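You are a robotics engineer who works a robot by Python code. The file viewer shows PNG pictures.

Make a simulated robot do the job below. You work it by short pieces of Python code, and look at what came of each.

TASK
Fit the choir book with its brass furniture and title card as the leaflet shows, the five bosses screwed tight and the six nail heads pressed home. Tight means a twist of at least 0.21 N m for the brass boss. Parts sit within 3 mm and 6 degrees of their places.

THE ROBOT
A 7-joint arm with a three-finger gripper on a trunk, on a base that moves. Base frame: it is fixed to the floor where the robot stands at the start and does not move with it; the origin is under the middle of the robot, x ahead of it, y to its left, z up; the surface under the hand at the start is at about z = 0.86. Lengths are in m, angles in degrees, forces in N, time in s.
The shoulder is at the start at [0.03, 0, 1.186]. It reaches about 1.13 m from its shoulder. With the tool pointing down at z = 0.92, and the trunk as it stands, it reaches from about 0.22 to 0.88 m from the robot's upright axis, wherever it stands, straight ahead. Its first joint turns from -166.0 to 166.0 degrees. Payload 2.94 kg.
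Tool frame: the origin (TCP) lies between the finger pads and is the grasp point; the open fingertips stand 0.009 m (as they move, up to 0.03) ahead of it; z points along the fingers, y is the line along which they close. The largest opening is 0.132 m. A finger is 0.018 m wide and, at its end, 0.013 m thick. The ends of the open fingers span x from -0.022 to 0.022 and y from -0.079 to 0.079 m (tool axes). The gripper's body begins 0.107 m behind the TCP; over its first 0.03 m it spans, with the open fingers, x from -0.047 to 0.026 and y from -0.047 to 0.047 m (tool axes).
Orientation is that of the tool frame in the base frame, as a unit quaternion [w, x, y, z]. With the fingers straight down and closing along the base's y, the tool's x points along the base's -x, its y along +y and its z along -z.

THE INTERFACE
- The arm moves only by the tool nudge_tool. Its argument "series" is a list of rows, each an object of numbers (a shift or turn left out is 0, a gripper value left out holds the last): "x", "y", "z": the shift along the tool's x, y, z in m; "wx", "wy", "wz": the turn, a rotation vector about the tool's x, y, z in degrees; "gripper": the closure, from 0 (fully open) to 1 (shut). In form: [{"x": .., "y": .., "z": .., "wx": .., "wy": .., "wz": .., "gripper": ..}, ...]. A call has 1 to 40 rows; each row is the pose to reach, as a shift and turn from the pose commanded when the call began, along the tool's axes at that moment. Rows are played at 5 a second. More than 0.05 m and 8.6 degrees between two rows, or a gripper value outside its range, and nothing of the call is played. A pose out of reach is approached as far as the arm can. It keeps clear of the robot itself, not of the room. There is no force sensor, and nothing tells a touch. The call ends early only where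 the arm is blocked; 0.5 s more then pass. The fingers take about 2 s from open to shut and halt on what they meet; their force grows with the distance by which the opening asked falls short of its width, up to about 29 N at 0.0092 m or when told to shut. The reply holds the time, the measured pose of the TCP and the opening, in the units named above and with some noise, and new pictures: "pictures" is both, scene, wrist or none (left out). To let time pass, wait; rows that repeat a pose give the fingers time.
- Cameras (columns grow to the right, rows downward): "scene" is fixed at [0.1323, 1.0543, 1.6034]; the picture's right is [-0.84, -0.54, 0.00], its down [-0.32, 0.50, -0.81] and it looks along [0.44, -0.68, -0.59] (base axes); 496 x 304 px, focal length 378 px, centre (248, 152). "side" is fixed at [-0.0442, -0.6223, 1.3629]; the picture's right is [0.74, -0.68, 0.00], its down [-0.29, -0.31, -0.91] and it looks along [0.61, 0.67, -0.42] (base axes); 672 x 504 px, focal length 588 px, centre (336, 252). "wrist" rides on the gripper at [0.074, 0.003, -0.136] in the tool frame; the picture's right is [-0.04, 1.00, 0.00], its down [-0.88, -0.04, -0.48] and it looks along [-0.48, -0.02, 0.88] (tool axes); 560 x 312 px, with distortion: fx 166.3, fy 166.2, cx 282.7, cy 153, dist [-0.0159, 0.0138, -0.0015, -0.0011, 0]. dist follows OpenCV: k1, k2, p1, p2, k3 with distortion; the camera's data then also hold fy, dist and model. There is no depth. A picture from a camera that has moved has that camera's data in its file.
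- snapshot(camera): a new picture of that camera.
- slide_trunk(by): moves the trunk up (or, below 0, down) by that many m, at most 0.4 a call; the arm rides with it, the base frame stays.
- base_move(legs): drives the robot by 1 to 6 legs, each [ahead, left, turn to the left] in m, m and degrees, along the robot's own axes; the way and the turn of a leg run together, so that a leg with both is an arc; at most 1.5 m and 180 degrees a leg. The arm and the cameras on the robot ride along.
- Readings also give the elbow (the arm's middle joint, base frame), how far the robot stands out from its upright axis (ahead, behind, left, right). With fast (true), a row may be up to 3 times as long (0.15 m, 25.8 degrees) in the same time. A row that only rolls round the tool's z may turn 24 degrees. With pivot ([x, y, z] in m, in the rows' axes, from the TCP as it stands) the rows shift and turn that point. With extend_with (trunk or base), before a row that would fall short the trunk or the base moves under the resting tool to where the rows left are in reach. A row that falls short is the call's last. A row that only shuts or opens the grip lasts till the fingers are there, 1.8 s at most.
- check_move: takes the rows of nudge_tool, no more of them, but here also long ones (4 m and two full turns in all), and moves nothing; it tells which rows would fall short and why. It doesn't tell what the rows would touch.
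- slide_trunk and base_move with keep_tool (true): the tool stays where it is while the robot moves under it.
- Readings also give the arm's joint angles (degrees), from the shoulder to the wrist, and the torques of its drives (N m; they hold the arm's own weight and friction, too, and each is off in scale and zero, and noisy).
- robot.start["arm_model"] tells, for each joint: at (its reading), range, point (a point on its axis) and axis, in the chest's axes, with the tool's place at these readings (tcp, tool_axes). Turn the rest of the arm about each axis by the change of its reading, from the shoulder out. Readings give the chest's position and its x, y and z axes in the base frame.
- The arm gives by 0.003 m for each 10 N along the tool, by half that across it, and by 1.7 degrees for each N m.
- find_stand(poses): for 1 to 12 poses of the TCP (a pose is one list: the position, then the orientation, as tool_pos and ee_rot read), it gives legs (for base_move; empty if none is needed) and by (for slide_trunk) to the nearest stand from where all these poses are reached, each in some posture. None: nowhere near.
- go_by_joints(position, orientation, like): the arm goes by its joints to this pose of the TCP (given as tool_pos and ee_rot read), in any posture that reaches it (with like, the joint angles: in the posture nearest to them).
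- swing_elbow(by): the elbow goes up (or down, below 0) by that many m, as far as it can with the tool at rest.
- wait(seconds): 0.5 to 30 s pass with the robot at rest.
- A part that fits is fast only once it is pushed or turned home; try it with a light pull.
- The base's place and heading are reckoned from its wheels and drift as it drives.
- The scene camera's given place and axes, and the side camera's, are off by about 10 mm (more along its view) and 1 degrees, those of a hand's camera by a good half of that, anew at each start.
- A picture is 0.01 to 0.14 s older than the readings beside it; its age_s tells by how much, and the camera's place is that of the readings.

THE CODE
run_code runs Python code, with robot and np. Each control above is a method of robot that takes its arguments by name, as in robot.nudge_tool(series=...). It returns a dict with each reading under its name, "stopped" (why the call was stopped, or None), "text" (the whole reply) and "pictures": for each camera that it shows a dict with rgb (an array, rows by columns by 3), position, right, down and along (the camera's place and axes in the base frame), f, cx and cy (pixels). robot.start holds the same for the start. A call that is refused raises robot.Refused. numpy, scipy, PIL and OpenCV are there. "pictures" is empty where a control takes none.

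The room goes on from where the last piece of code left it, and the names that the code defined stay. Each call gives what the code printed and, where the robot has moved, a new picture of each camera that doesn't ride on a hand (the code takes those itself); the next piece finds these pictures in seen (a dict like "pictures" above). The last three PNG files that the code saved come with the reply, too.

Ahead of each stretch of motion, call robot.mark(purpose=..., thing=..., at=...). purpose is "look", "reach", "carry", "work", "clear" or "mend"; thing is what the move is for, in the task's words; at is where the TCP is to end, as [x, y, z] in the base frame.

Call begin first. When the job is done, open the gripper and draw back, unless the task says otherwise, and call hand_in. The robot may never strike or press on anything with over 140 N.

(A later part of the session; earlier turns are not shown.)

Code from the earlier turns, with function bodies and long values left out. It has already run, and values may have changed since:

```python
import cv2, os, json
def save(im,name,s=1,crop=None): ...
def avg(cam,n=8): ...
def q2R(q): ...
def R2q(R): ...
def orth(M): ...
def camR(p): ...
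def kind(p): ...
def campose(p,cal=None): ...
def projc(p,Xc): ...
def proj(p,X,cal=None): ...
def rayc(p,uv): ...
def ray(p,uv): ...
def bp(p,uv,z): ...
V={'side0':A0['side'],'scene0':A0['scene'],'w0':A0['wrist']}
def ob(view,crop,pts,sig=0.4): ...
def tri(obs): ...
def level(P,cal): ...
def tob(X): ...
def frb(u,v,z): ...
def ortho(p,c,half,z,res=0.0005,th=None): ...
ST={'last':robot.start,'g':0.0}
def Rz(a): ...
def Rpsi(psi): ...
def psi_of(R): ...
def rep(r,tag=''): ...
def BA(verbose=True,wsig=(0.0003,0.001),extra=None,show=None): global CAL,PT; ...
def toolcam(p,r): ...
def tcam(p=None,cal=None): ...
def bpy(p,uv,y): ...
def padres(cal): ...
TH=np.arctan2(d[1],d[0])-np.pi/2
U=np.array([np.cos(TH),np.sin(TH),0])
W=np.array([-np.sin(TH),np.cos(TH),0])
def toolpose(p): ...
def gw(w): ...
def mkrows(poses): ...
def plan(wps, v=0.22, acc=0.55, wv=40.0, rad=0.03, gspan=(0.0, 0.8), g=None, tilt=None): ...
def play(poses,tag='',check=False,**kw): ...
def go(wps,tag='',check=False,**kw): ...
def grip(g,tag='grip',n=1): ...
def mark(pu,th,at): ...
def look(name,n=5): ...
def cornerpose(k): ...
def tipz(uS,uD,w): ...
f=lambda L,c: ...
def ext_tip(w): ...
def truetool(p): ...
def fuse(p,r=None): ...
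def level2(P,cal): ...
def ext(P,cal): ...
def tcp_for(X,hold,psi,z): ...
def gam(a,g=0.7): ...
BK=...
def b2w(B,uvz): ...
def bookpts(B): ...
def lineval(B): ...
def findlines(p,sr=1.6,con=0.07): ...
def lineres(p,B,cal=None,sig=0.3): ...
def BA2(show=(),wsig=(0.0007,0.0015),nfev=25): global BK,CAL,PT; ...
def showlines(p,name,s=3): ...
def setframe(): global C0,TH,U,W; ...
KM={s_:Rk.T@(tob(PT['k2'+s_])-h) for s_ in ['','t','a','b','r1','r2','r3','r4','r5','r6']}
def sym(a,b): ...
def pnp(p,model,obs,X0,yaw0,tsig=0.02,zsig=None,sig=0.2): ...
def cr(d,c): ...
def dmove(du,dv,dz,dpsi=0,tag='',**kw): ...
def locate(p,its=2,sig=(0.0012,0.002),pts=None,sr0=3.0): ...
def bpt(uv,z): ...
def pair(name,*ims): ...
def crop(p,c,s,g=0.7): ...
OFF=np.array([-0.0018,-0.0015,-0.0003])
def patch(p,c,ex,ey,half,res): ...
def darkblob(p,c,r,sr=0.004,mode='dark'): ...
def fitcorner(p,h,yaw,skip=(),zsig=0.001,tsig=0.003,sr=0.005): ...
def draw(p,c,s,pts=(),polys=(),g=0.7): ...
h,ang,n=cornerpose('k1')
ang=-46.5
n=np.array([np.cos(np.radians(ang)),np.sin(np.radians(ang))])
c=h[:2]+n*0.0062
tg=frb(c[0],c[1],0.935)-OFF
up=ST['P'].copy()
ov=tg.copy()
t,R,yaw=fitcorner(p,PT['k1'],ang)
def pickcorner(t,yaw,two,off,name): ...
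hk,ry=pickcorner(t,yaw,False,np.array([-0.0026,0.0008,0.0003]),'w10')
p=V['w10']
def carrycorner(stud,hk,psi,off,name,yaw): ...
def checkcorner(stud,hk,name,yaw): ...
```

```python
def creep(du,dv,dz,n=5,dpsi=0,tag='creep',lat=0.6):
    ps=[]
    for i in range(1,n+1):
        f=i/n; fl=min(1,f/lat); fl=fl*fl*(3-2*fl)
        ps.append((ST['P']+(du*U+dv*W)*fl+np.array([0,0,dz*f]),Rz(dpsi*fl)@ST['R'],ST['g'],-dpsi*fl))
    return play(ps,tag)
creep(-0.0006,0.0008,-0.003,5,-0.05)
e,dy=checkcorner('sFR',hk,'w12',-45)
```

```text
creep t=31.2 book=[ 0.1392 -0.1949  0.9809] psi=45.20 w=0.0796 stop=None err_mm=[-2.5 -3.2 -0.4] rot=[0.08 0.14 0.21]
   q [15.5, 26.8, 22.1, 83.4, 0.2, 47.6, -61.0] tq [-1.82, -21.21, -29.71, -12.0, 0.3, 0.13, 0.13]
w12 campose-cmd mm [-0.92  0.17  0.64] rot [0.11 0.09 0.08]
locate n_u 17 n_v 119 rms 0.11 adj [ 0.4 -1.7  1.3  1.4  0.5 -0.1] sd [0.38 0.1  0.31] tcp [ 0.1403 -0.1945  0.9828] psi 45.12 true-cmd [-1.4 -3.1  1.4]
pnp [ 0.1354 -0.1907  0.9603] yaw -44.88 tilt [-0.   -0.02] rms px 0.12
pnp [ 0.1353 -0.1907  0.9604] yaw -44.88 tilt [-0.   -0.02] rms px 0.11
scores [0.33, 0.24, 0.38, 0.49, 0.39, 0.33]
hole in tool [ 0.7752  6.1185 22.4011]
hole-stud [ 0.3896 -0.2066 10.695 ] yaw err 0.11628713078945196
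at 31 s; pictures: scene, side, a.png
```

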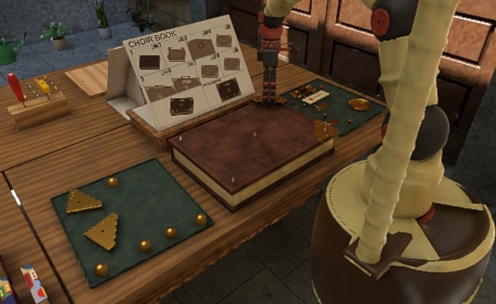

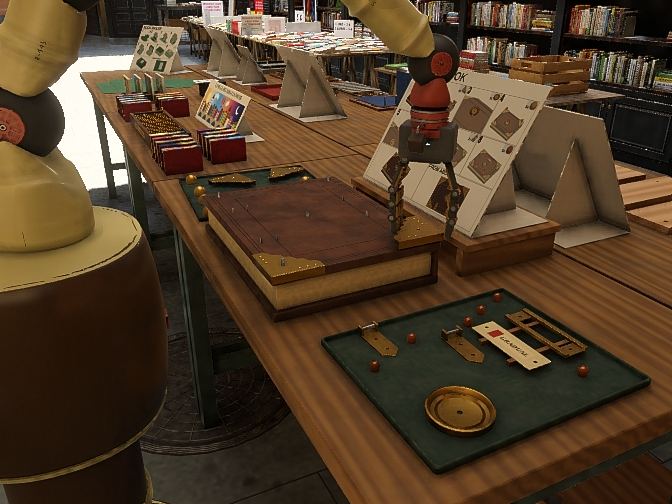

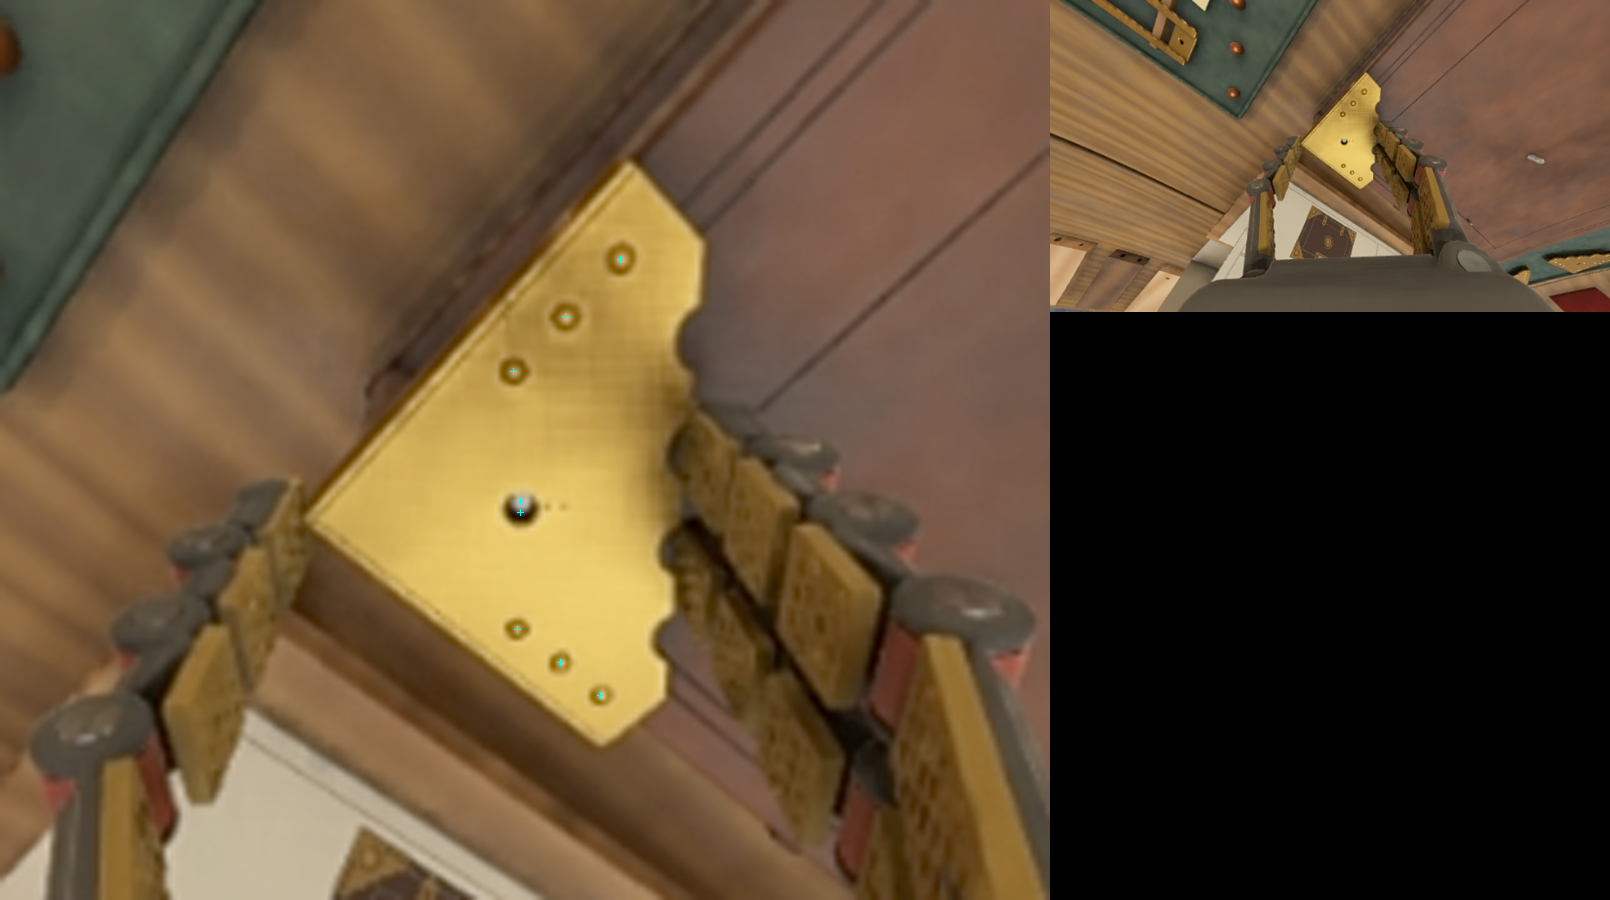

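```python
def setcorner(stud,hk,e,dy,name,yaw,zend=0.9712):
    P,_=truetool(V[list(V)[-1]])
    creep(-e[0]*0.8,-e[1]*0.8,zend-P[2],6,-dy*0.5,lat=0.3)
    p=look(name); fuse(p); P,Rt=locate(p)
    h=P+Rt@hk; R=Rz(yaw+np.degrees(TH)); o={k:darkblob(p,h+R@KM[k],0.0028,0.003,'ring')[0] for k in ['r1','r2','r3','r4','r5','r6']}
    t,R,yw=pnp(p,KM,o,h,yaw,tsig=0.02); d=Rt.T@(t-P)-hk; print('shift in tool',d*1000,'hole-stud',(tob(t)-tob(PT[stud]))*1000)
    a=crop(p,(220,50,380,210),5)
    if abs(d[2])<0.0012 and R[2,2]>0.9996:
        mark('clear','brass corner piece',ST['P']+[0,0,0.04]); grip(gw(0.094),'open'); q=look(name+'b'); fuse(q)
        pair('a.png',a,crop(q,(220,50,380,210),5))
    else: print('NOT OPENED'); pair('a.png',a)
setcorner('sFR',hk,e,dy,'w13',-45)
```

```text
creep t=32.9 book=[ 0.1398 -0.1938  0.9704] psi=45.20 w=0.0796 stop=None err_mm=[-1.4 -2.5  0.6] rot=[0.45 0.11 0.27]
   q [15.5, 27.5, 22.5, 83.2, 0.4, 46.9, -61.2] tq [-2.24, -20.29, -29.05, -11.31, 0.46, -0.2, 0.18]
w13 campose-cmd mm [-2.22  0.44  2.9 ] rot [0.5  0.28 0.14]
locate n_u 22 n_v 121 rms 0.09 adj [ 0.4 -0.1  0.7 -7.9  1.3 -0.7] sd [0.37 0.1  0.28] tcp [ 0.1396 -0.1936  0.9719] psi 45.09 true-cmd [-1.5 -2.3  2.1]
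pnp [ 0.1347 -0.1896  0.9494] yaw -45.01 tilt [-1.1   0.27] rms px 0.07
shift in tool [-0.2544  0.0397 -0.1004] hole-stud [-0.2519  0.8405 -0.2728]
open t=33.7 book=[ 0.1386 -0.1931  0.9704] psi=45.08 w=0.0942 stop=None err_mm=[-2.3 -1.5  0.6] rot=[0.11 0.03 0.16]
   q [15.5, 27.3, 22.6, 83.5, 0.2, 46.4, -61.0] tq [-1.37, -20.53, -28.34, -11.03, 0.47, 0.13, 0.12]
w13b campose-cmd mm [-2.47 -0.58  2.45] rot [ 0.16 -0.01  0.21]
at 34 s; pictures: scene, side, a.png
```

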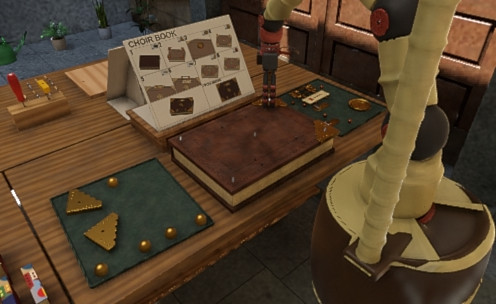

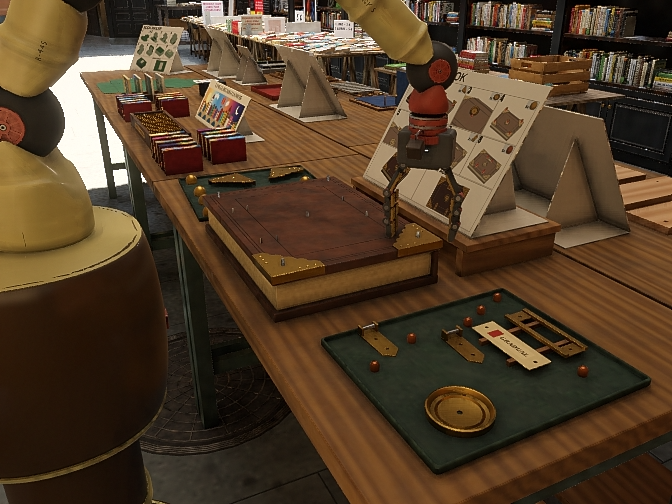

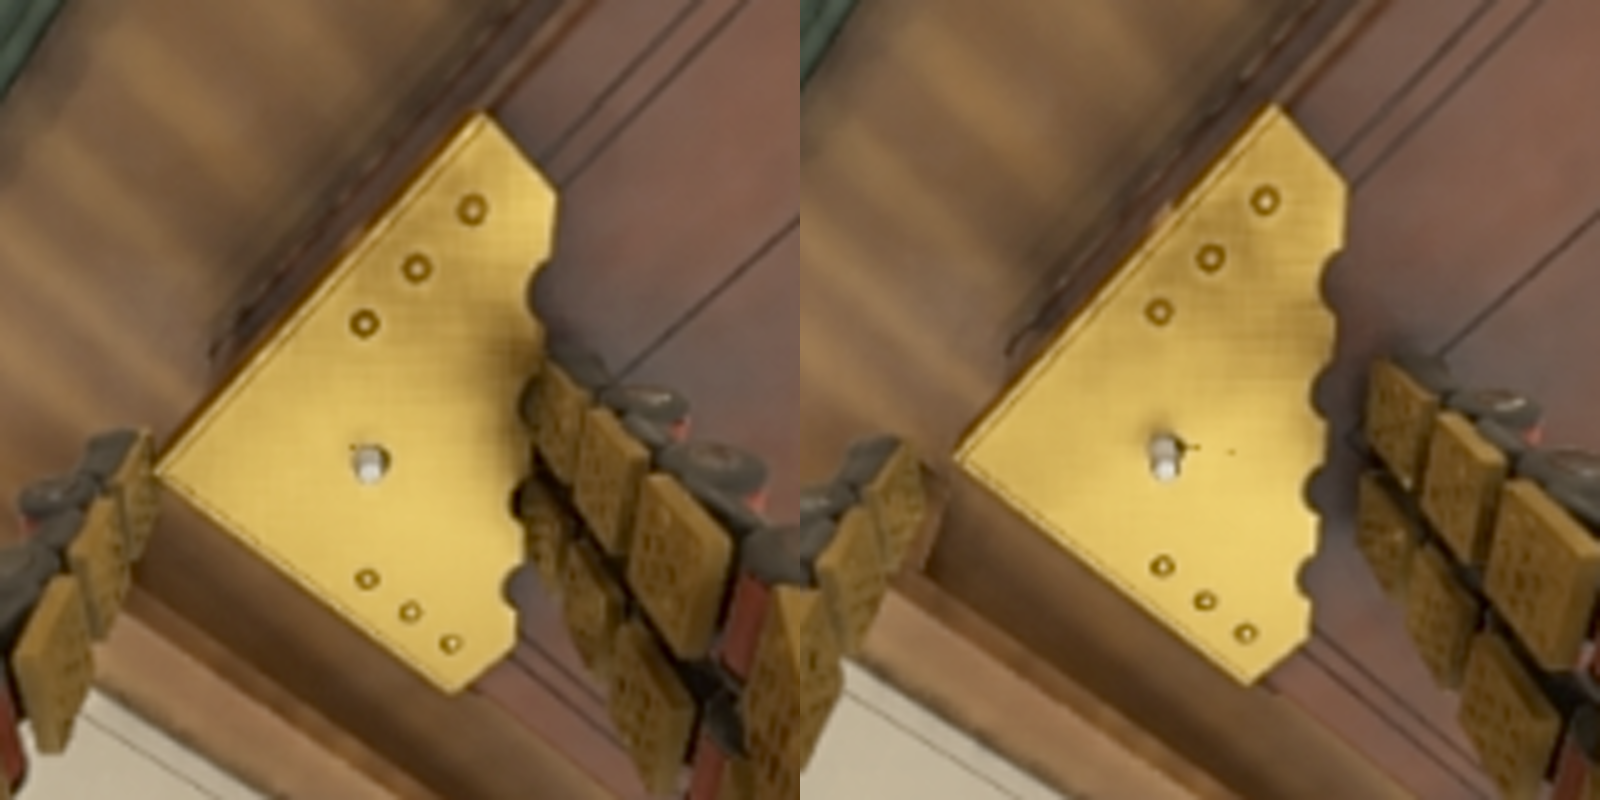

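```python
setcorner.__defaults__=(0.9725,)
def travel(tg,psi,zc=1.03,tag='',tail=0.0,nt=5,g=None,gspan=(0.25,0.8),rad=0.045,v=0.22,acc=0.45,via=None):
    up=ST['P'].copy(); up[2]=max(zc,up[2]); ov=tg.copy(); ov[2]=max(zc,tg[2]+tail)
    end=tg+[0,0,tail]; wps=[]
    if up[2]>ST['P'][2]+1e-4: wps.append((up,ST['psi']))
    if via: wps+=via
    if ov[2]>end[2]+1e-4: wps.append((ov,psi))
    wps.append((end,psi))
    ps=plan(wps,rad=rad,v=v,acc=acc,g=g,gspan=gspan)
    if tail:
        ps=ps[:-1] if np.linalg.norm(ps[-2][0]-ps[-1][0])<0.004 else ps
        P0=ps[-1][0]; last=plan(wps,rad=rad,v=v,acc=acc,g=g,gspan=gspan)[-1]
        for i in range(1,nt+1):
            f=1-(1-i/nt)**1.6; ps.append((P0+(tg-P0)*f,last[1],last[2],last[3]))
    return play(ps,tag)
def hovercorner(k,two,name):
    h,ang,n=cornerpose(k); c=h[:2]+n*0.005
    tg=frb(c[0],c[1],0.93)-np.array([-0.0025,0.0,0.001])
    mark('reach','brass corner piece',tg-[0,0,0.03])
    travel(tg,ang-90 if two else ang+90,zc=1.02,tag='hover '+k)
    p=look(name); fuse(p); locate(p)
    t,R,yaw=fitcorner(p,PT[k],ang)
    pair('a.png',draw(p,(190,40,400,220),4,p['o'].values()),crop(p,(0,0,560,312),1))
    return t,yaw
t,yaw=hovercorner('k4',True,'w14')
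```

```text
hover k4 t=39.3 book=[0.0071 0.5192 0.9322] psi=-29.34 w=0.0942 stop=None err_mm=[ 0.3 -4.5  3.2] rot=[0.   0.   0.02]
   q [-48.7, 41.4, 19.6, 67.0, 0.0, 51.7, 77.9] tq [-1.64, -23.96, -31.04, -12.24, 0.39, -0.23, 0.03]
w14 campose-cmd mm [-1.37 -4.72  2.28] rot [-0.04 -0.04 -0.12]
locate n_u 1 n_v 31 rms 0.05 adj [ 0.7  0.3 -1.3  1.5  0.1  0.9] sd [0.88 1.23 0.97] tcp [0.0068 0.5196 0.9304] psi -29.36 true-cmd [ 0.1 -4.   1.4]
pnp [0.0019 0.5163 0.8772] yaw 60.79 tilt [0.02 0.  ] rms px 0.09
pnp [0.0019 0.5163 0.8771] yaw 60.8 tilt [ 0.01 -0.01] rms px 0.09
scores [0.18, 0.28, 0.33, 0.41, 0.3, 0.4]
at 39 s; pictures: scene, side, a.png
```

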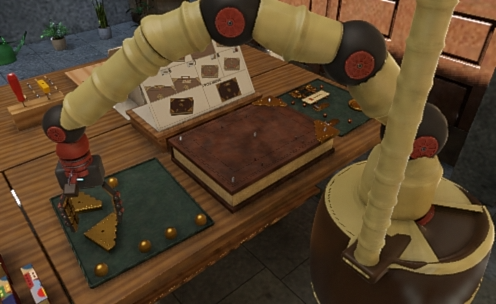

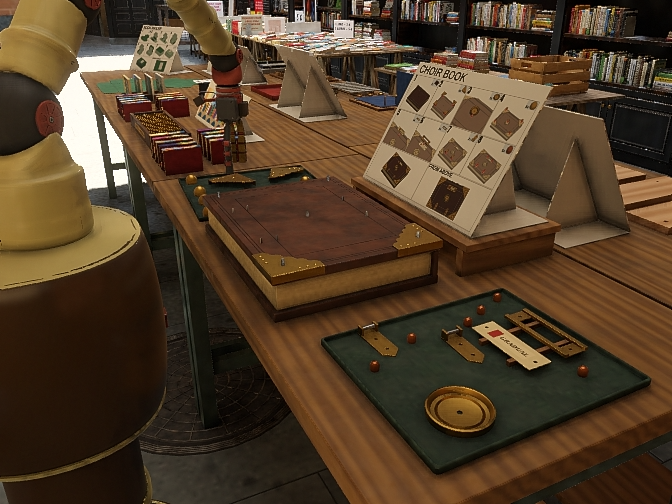

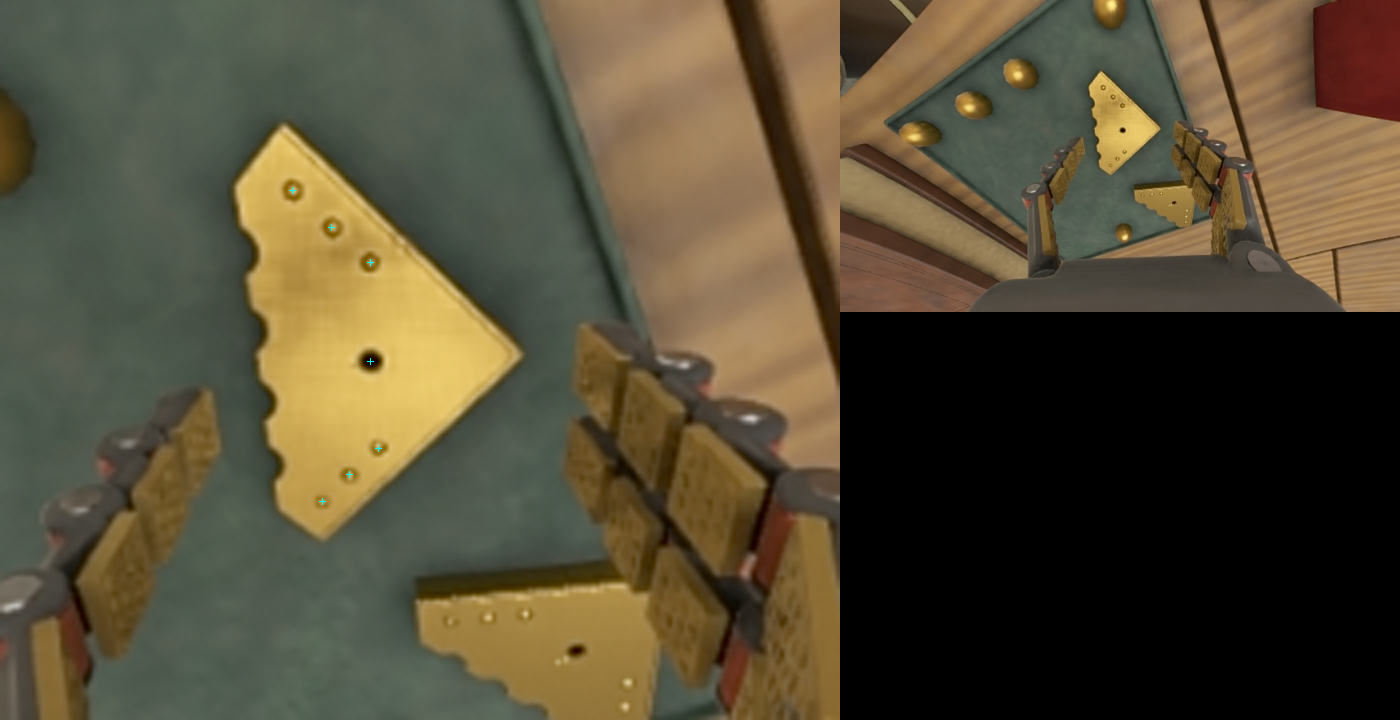

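```python
OFF=np.array([-0.0016,-0.0019,0.0008])
hk,ry=pickcorner(t,yaw,True,OFF,'w15')
p=V['w15']; pair('a.png',draw(p,(190,40,400,220),5,p['o'].values()))
```

```text
down t=40.4 book=[0.0029 0.5204 0.8997] psi=-29.34 w=0.0942 stop=None err_mm=[-2.5 -1.2  1.2] rot=[ 0.    0.   -0.14]
   q [-48.9, 43.2, 20.6, 66.6, 0.0, 49.2, 78.1] tq [-1.56, -25.12, -30.79, -11.64, 0.45, -0.15, 0.13]
close t=41.8 book=[0.0033 0.5206 0.9001] psi=-29.09 w=0.0755 stop=None err_mm=[-2.  -1.1  1.6] rot=[-0.11  0.05  0.11]
   q [-48.9, 43.4, 20.5, 66.4, 0.0, 49.4, 77.7] tq [-1.47, -22.57, -28.7, -11.21, 0.21, 0.29, 0.05]
w15 campose-cmd mm [-1.25 -0.69  4.28] rot [-0.01  0.01  0.11]
numpy/_core/_methods.py:222: RuntimeWarning: Degrees of freedom <= 0 for slice
  ret = _var(a, axis=axis, dtype=dtype, out=out, ddof=ddof,
numpy/_core/_methods.py:180: RuntimeWarning: invalid value encountered in divide
  arrmean = um.true_divide(arrmean, div, out=arrmean,
numpy/_core/_methods.py:214: RuntimeWarning: invalid value encountered in scalar divide
  ret = ret.dtype.type(ret / rcount)
locate n_u 0 n_v 0 rms nan adj [0. 0. 0. 0. 0. 0.] sd [1.2 1.2 1.2] tcp [0.0036 0.5209 0.9014] psi -29.09 true-cmd [-1.6 -0.9  2.9]
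pnp [0.0017 0.5172 0.8781] yaw 59.7 tilt [-0.04 -0.01] rms px 0.11
pnp [0.0017 0.5172 0.8783] yaw 59.71 tilt [-0.02  0.  ] rms px 0.11
scores [0.17, 0.2, 0.23, 0.38, 0.3, 0.38]
hole in tool [-0.0684 -4.1649 23.188 ] rel yaw 88.80028517793265
at 42 s; pictures: scene, side, a.png
```

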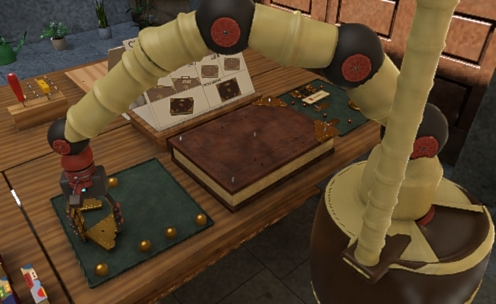

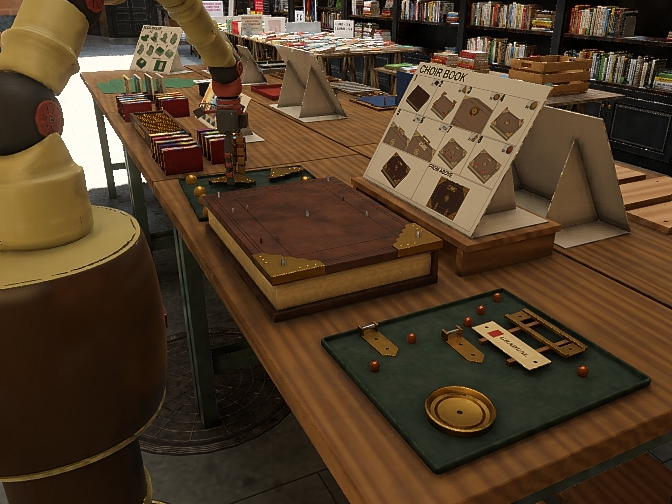

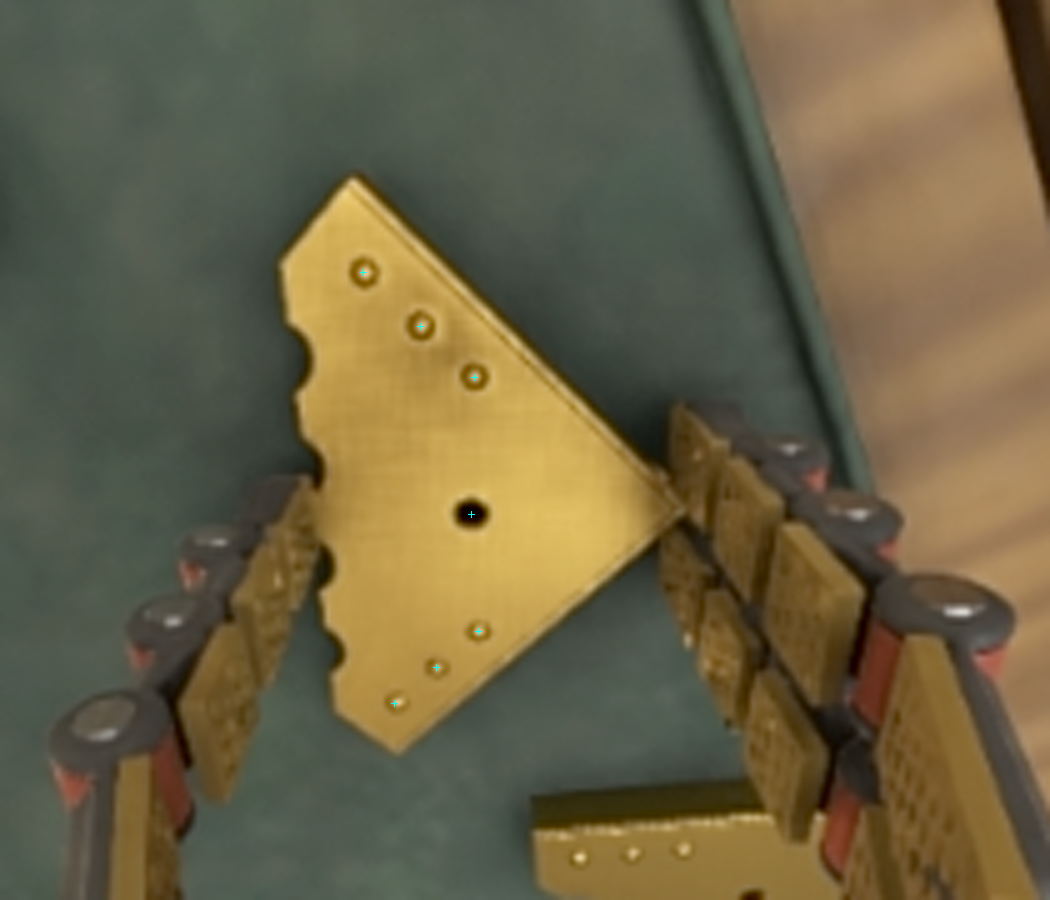

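```python
import warnings; warnings.filterwarnings('ignore')
def carrycorner(stud,hk,psi,off,name,yaw):
    tg=tcp_for(PT[stud],hk,psi,BK['z']+BK['hs']+0.0055+hk[2])-off
    mark('carry','brass corner piece',tg-[0,0,0.012])
    travel(tg,psi,zc=1.025,tag='carry',tail=0.012,nt=6,v=0.2,acc=0.35,rad=0.035)
    return checkcorner(stud,hk,name,yaw)
e,dy=carrycorner('sFL',hk,45-ry,np.array([-0.0018,-0.0016,0.0013]),'w16',45)
```

```text
carry t=46.7 book=[0.1389 0.1932 0.9857] psi=-44.01 w=0.0755 stop=None err_mm=[-0.8 -2.2  2.1] rot=[ 0.04 -0.16 -0.21]
   q [-19.6, 28.0, 21.2, 81.9, 0.1, 48.5, 63.2] tq [-1.25, -21.51, -29.7, -12.65, 0.46, 0.11, 0.1]
w16 campose-cmd mm [-1.73 -1.09  3.07] rot [ 0.05 -0.08 -0.14]
locate n_u 49 n_v 137 rms 0.11 adj [ 0.5  1.4  0.8  0.7 -2.   1.5] sd [0.3  0.14 0.27] tcp [0.1387 0.1954 0.987 ] psi -43.89 true-cmd [-0.4 -0.1  3.4]
pnp [0.1359 0.1924 0.9639] yaw 44.86 tilt [ 0.01 -0.01] rms px 0.11
pnp [0.1359 0.1924 0.964 ] yaw 44.87 tilt [ 0.01 -0.01] rms px 0.11
scores [0.16, 0.15, 0.17, 0.32, 0.42, 0.41]
hole in tool [-0.0336 -4.1151 23.0151]
hole-stud [ 0.9781  1.9828 14.2799] yaw err -0.12999297412916633
at 47 s; pictures: scene, side, a.png
```

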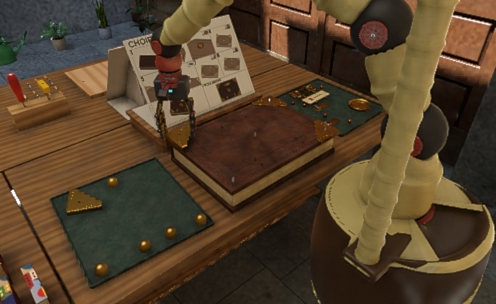

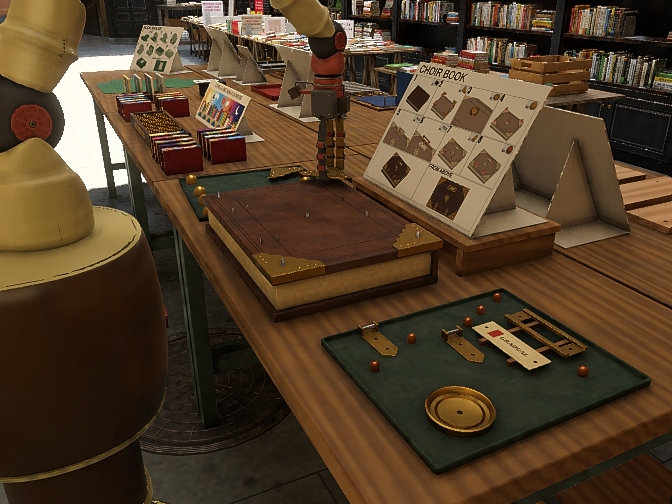

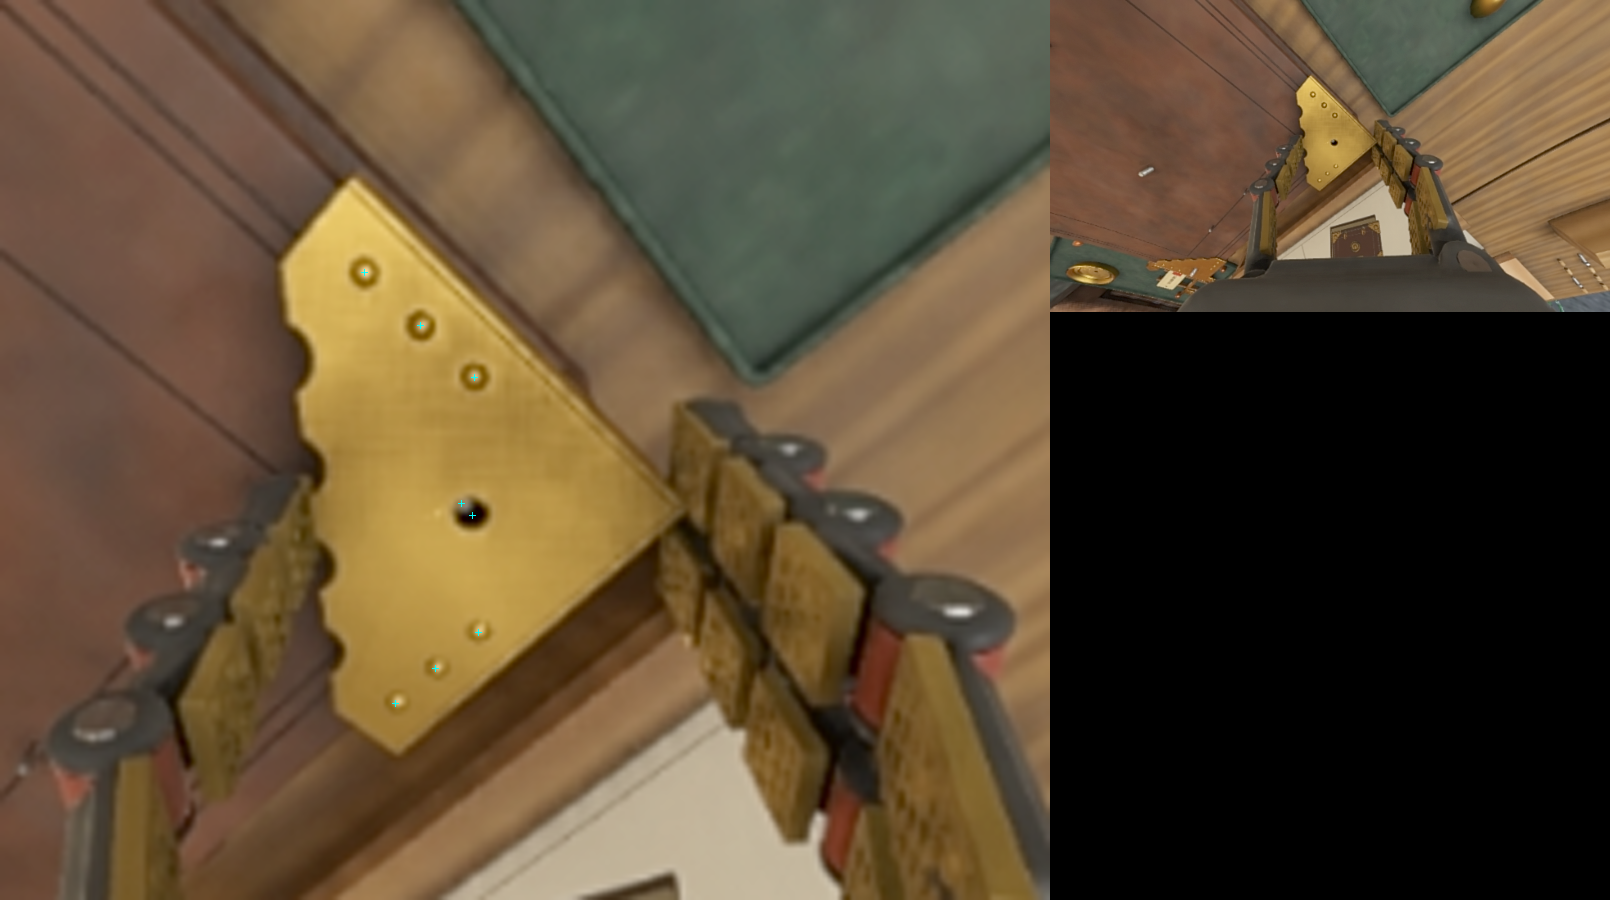

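```python
creep(-e[0]*0.8,-e[1]*0.8,-0.0035,4,-dy*0.5)
e,dy=checkcorner('sFL',hk,'w17',45)
if np.hypot(*e[:2])<0.001: setcorner('sFL',hk,e,dy,'w18',45,0.973)
```

```text
creep t=47.8 book=[0.1379 0.1906 0.9807] psi=-44.01 w=0.0755 stop=None err_mm=[-1.4 -3.2  0.6] rot=[ 0.04 -0.16 -0.27]
   q [-19.4, 28.1, 21.5, 82.0, 0.1, 47.9, 63.0] tq [-1.98, -21.34, -30.83, -12.69, 0.34, 0.09, 0.12]
w17 campose-cmd mm [-1.81 -2.51  2.52] rot [ 0.02 -0.11 -0.26]
locate n_u 51 n_v 132 rms 0.13 adj [ 0.5  1.8  0.1  1.  -0.1  1.5] sd [0.3  0.14 0.25] tcp [0.1376 0.1929 0.9818] psi -43.91 true-cmd [-0.9 -0.8  1.6]
pnp [0.1348 0.1899 0.9587] yaw 44.85 tilt [-0.01 -0.01] rms px 0.09
pnp [0.1348 0.19   0.9588] yaw 44.87 tilt [-0.   -0.01] rms px 0.09
scores [0.16, 0.15, 0.17, 0.32, 0.43, 0.4]
hole in tool [-0.0429 -4.138  22.9879]
hole-stud [-0.1449 -0.5085  9.0574] yaw err -0.13250599236250338
creep t=49.3 book=[0.1372 0.1921 0.9727] psi=-43.50 w=0.0755 stop=None err_mm=[-1.8 -1.8  1.3] rot=[-0.1   0.06  0.17]
   q [-19.5, 28.6, 21.8, 82.0, 0.0, 47.2, 62.7] tq [-1.47, -21.12, -29.5, -11.36, 0.39, 0.07, 0.11]
w18 campose-cmd mm [-2.   -0.69  1.62] rot [ 0.01 -0.02  0.16]
locate n_u 55 n_v 136 rms 0.11 adj [ 0.5  1.2  0.8  1.7 -1.3  1.7] sd [0.29 0.13 0.23] tcp [0.1372 0.1943 0.9736] psi -43.41 true-cmd [-1.1  0.2  2.2]
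pnp [0.1344 0.1912 0.9504] yaw 45.39 tilt [ 0.03 -0.32] rms px 0.08
shift in tool [-0.042   0.0287 -0.0156] hole-stud [-0.5032  0.7468  0.7237]
open t=50.2 book=[0.1377 0.192  0.9725] psi=-43.50 w=0.094 stop=None err_mm=[-1.3 -2.1  1.1] rot=[-0.1   0.06  0.17]
   q [-19.5, 28.7, 21.8, 81.8, 0.0, 47.4, 62.8] tq [-1.69, -21.31, -29.08, -11.87, 0.42, -0.1, 0.15]
w18b campose-cmd mm [-2.15 -2.23  1.95] rot [-0.08 -0.04  0.15]
at 50 s; pictures: scene, side, a.png
```

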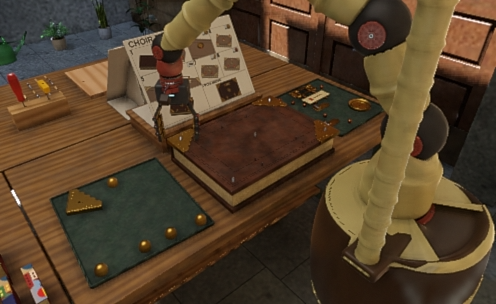

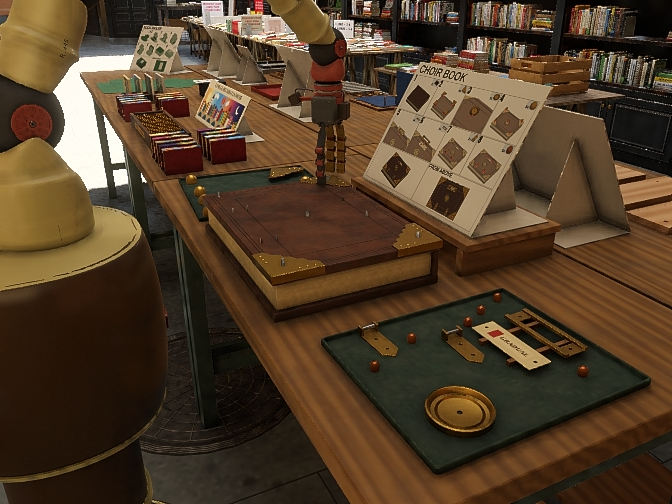

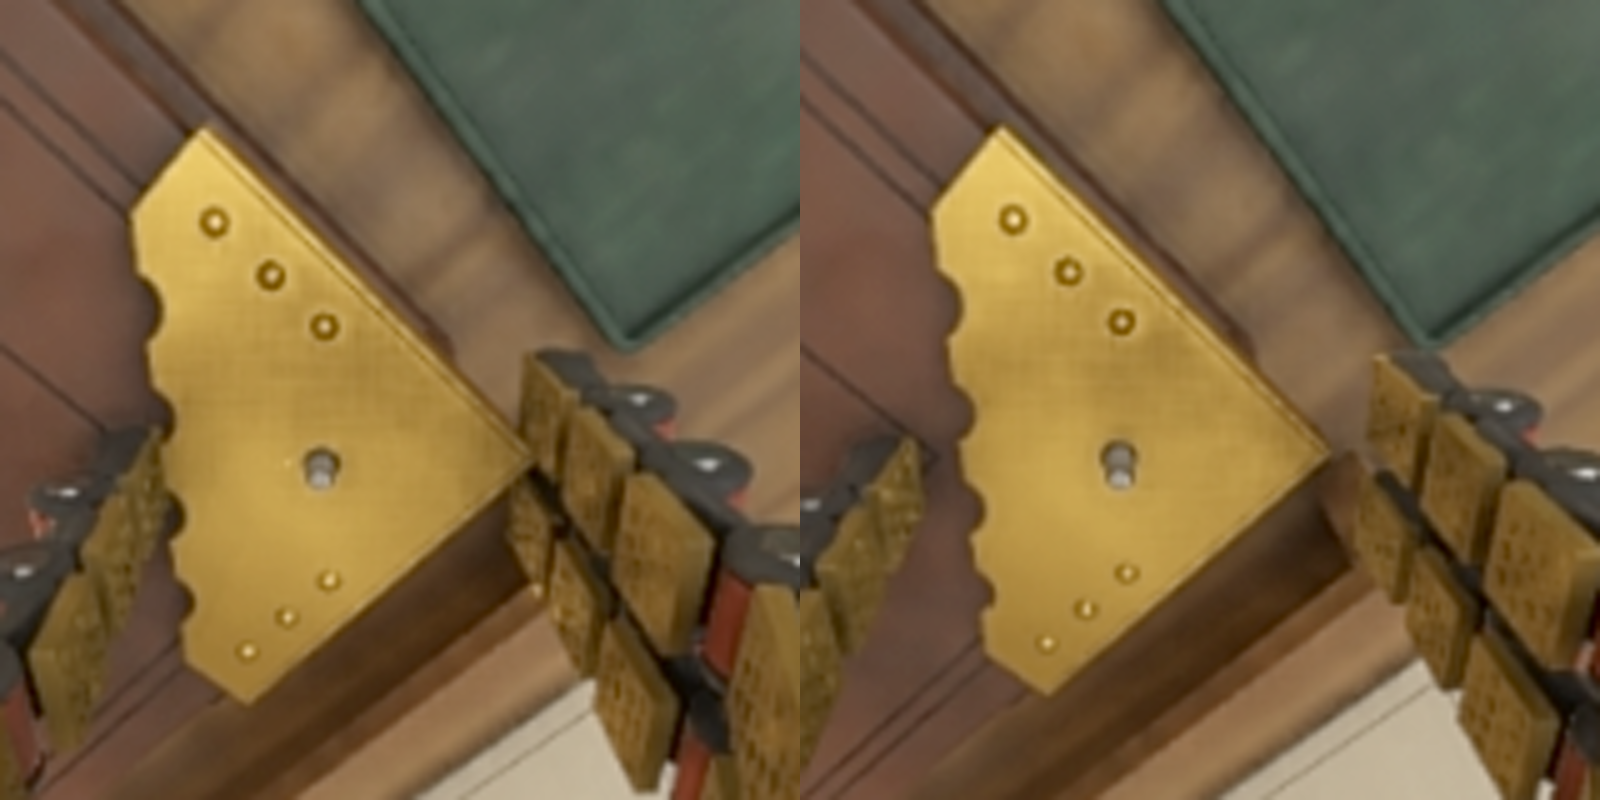

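```python
h,ang,n=cornerpose('k3'); print(h,ang)
go([(frb(h[0],h[1],1.02),ang-90),(frb(h[0],h[1],0.895),ang-90)],check=True)
t,yaw=hovercorner('k3',True,'w19')
```

```text
[0.1454 0.5234 0.8777] 109.84586993738178
every row is in reach
hover k3 t=53.3 book=[0.141  0.5272 0.9288] psi=19.84 w=0.094 stop=None err_mm=[-5.3  0.  -0.2] rot=[-0.23 -0.   -0.01]
   q [-42.1, 61.4, 8.5, 43.7, -0.1, 66.1, 22.2] tq [-1.29, -26.92, -33.46, -14.4, 0.5, 0.15, 0.09]
w19 campose-cmd mm [-5.77  1.97  1.1 ] rot [-0.22 -0.   -0.05]
locate n_u 0 n_v 0 rms nan adj [0. 0. 0. 0. 0. 0.] sd [1.2 1.2 1.2] tcp [0.1405 0.5281 0.9295] psi 19.82 true-cmd [-5.6  1.   0.5]
pnp [0.145  0.522  0.8784] yaw 109.24 tilt [-0.   -0.03] rms px 0.06
pnp [0.145  0.522  0.8785] yaw 109.25 tilt [-0.   -0.01] rms px 0.06
scores [0.25, 0.22, 0.41, 0.46, 0.33, 0.4]
at 53 s; pictures: scene, side, a.png
```

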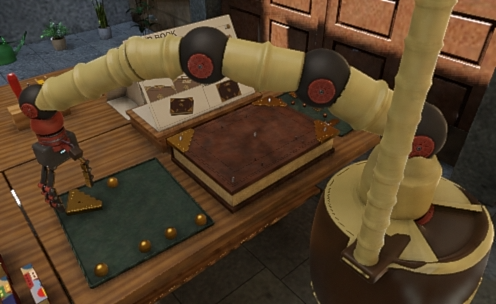

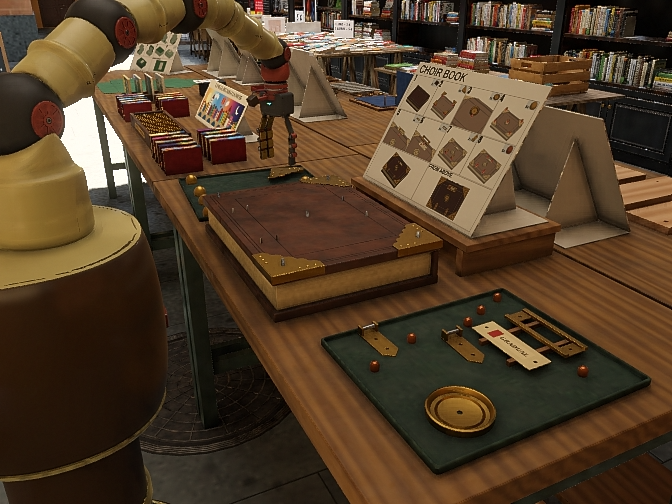

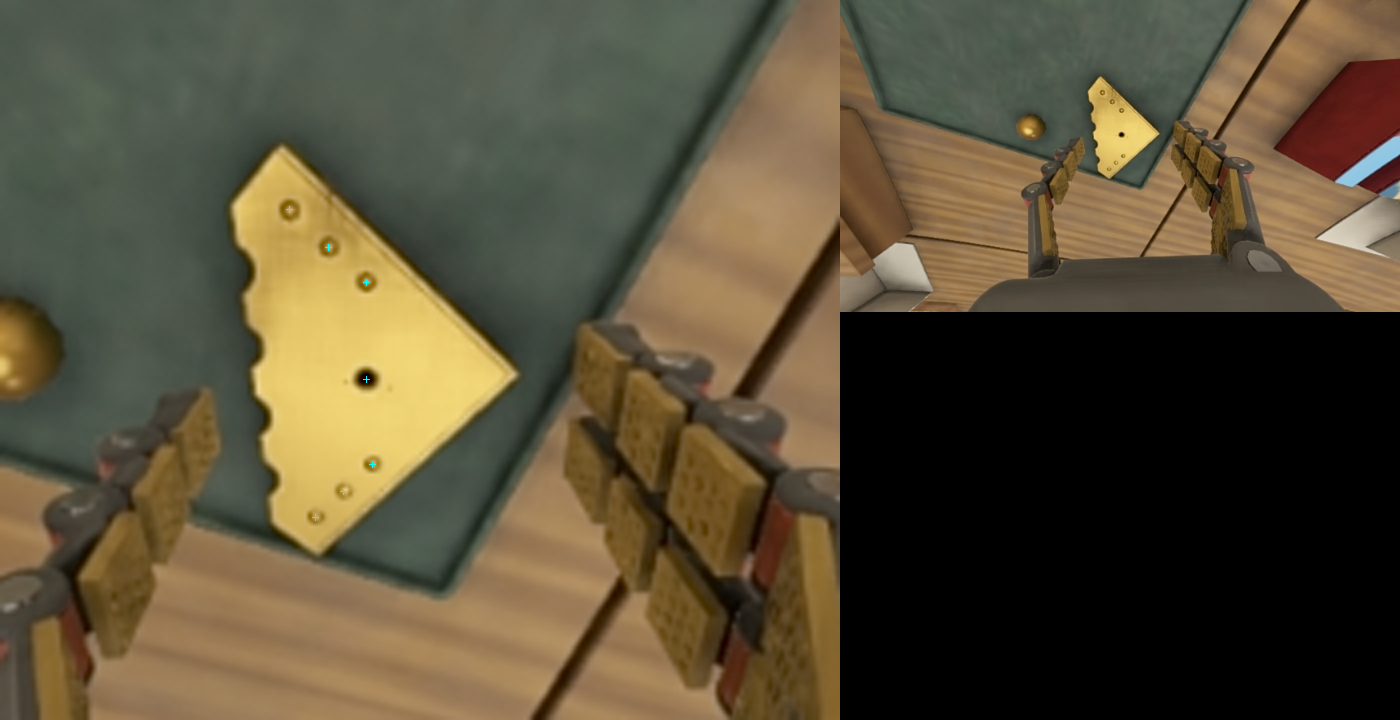

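```python
hk,ry=pickcorner(t,yaw,True,np.array([-0.0026,-0.001,0.0018]),'w20')
p=V['w20']; pair('a.png',draw(p,(190,40,400,220),4,p['o'].values()))
```

```text
down t=54.5 book=[0.1424 0.5245 0.9029] psi=19.26 w=0.094 stop=None err_mm=[-4.2 -2.   4. ] rot=[ 0.12 -0.23  0.02]
   q [-41.9, 62.4, 9.5, 43.9, 0.0, 63.5, 22.4] tq [-1.64, -27.8, -33.65, -14.1, 0.5, 0.19, 0.09]
close t=56.1 book=[0.1428 0.5248 0.9024] psi=19.26 w=0.0756 stop=None err_mm=[-3.7 -1.9  3.5] rot=[ 0.12 -0.11  0.02]
   q [-41.9, 62.7, 9.3, 43.6, -0.1, 63.8, 22.4] tq [-1.48, -27.19, -33.05, -13.57, 0.35, 0.07, 0.08]
w20 campose-cmd mm [-4.7   0.26  2.84] rot [-0.02 -0.12 -0.03]
locate n_u 0 n_v 0 rms nan adj [0. 0. 0. 0. 0. 0.] sd [1.2 1.2 1.2] tcp [0.142  0.5257 0.9021] psi 19.24 true-cmd [-4.2 -0.8  3.2]
pnp [0.1448 0.5221 0.8783] yaw 109.85 tilt [0.01 0.02] rms px 0.07
pnp [0.1448 0.5221 0.8783] yaw 109.85 tilt [0.01 0.02] rms px 0.08
scores [0.18, 0.26, 0.25, 0.37, 0.3, 0.28]
hole in tool [-1.3857 -4.2762 23.7652] rel yaw 90.6124696000941
at 56 s; pictures: scene, side, a.png
```

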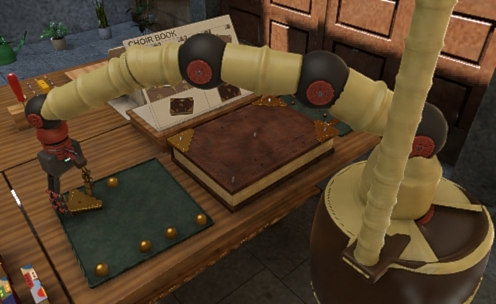

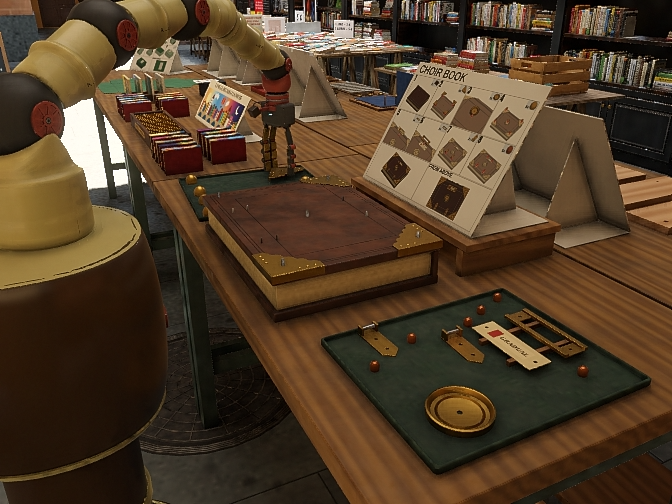

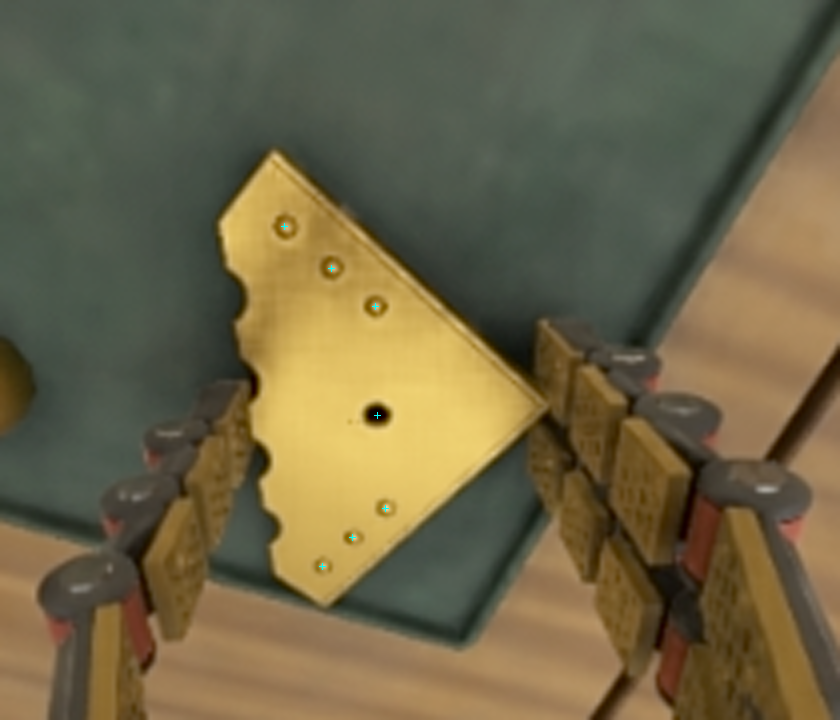

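```python
e,dy=carrycorner('sNL',hk,135-ry,np.array([-0.002,-0.0012,0.0018]),'w21',135)
```

```text
carry t=61.0 book=[-0.129   0.1929  0.9842] psi=44.39 w=0.0756 stop=None err_mm=[-1.2 -1.   0.5] rot=[0.11 0.03 0.  ]
   q [-32.0, -2.6, 33.8, 116.0, 0.2, 32.6, -12.9] tq [-1.56, -11.74, -23.55, -9.49, 0.35, 0.29, 0.11]
w21 campose-cmd mm [-2.34 -1.92  2.21] rot [ 0.15 -0.03 -0.05]
locate n_u 154 n_v 22 rms 0.09 adj [-0.  -0.2  0.2 -0.9  0.1  1.8] sd [0.18 0.31 0.28] tcp [-0.1295  0.1921  0.9852] psi 44.46 true-cmd [-1.9 -1.7  1.5]
pnp [-0.1256  0.1902  0.9615] yaw 135.09 tilt [0.   0.04] rms px 0.13
pnp [-0.1256  0.1902  0.9615] yaw 135.1 tilt [0.   0.05] rms px 0.13
scores [0.3, 0.44, 0.37, 0.44, 0.25, 0.37]
hole in tool [-1.3663 -4.1024 23.7292]
hole-stud [ 0.0921 -0.2983 11.8043] yaw err 0.09950158240340556
at 61 s; pictures: scene, side, a.png
```

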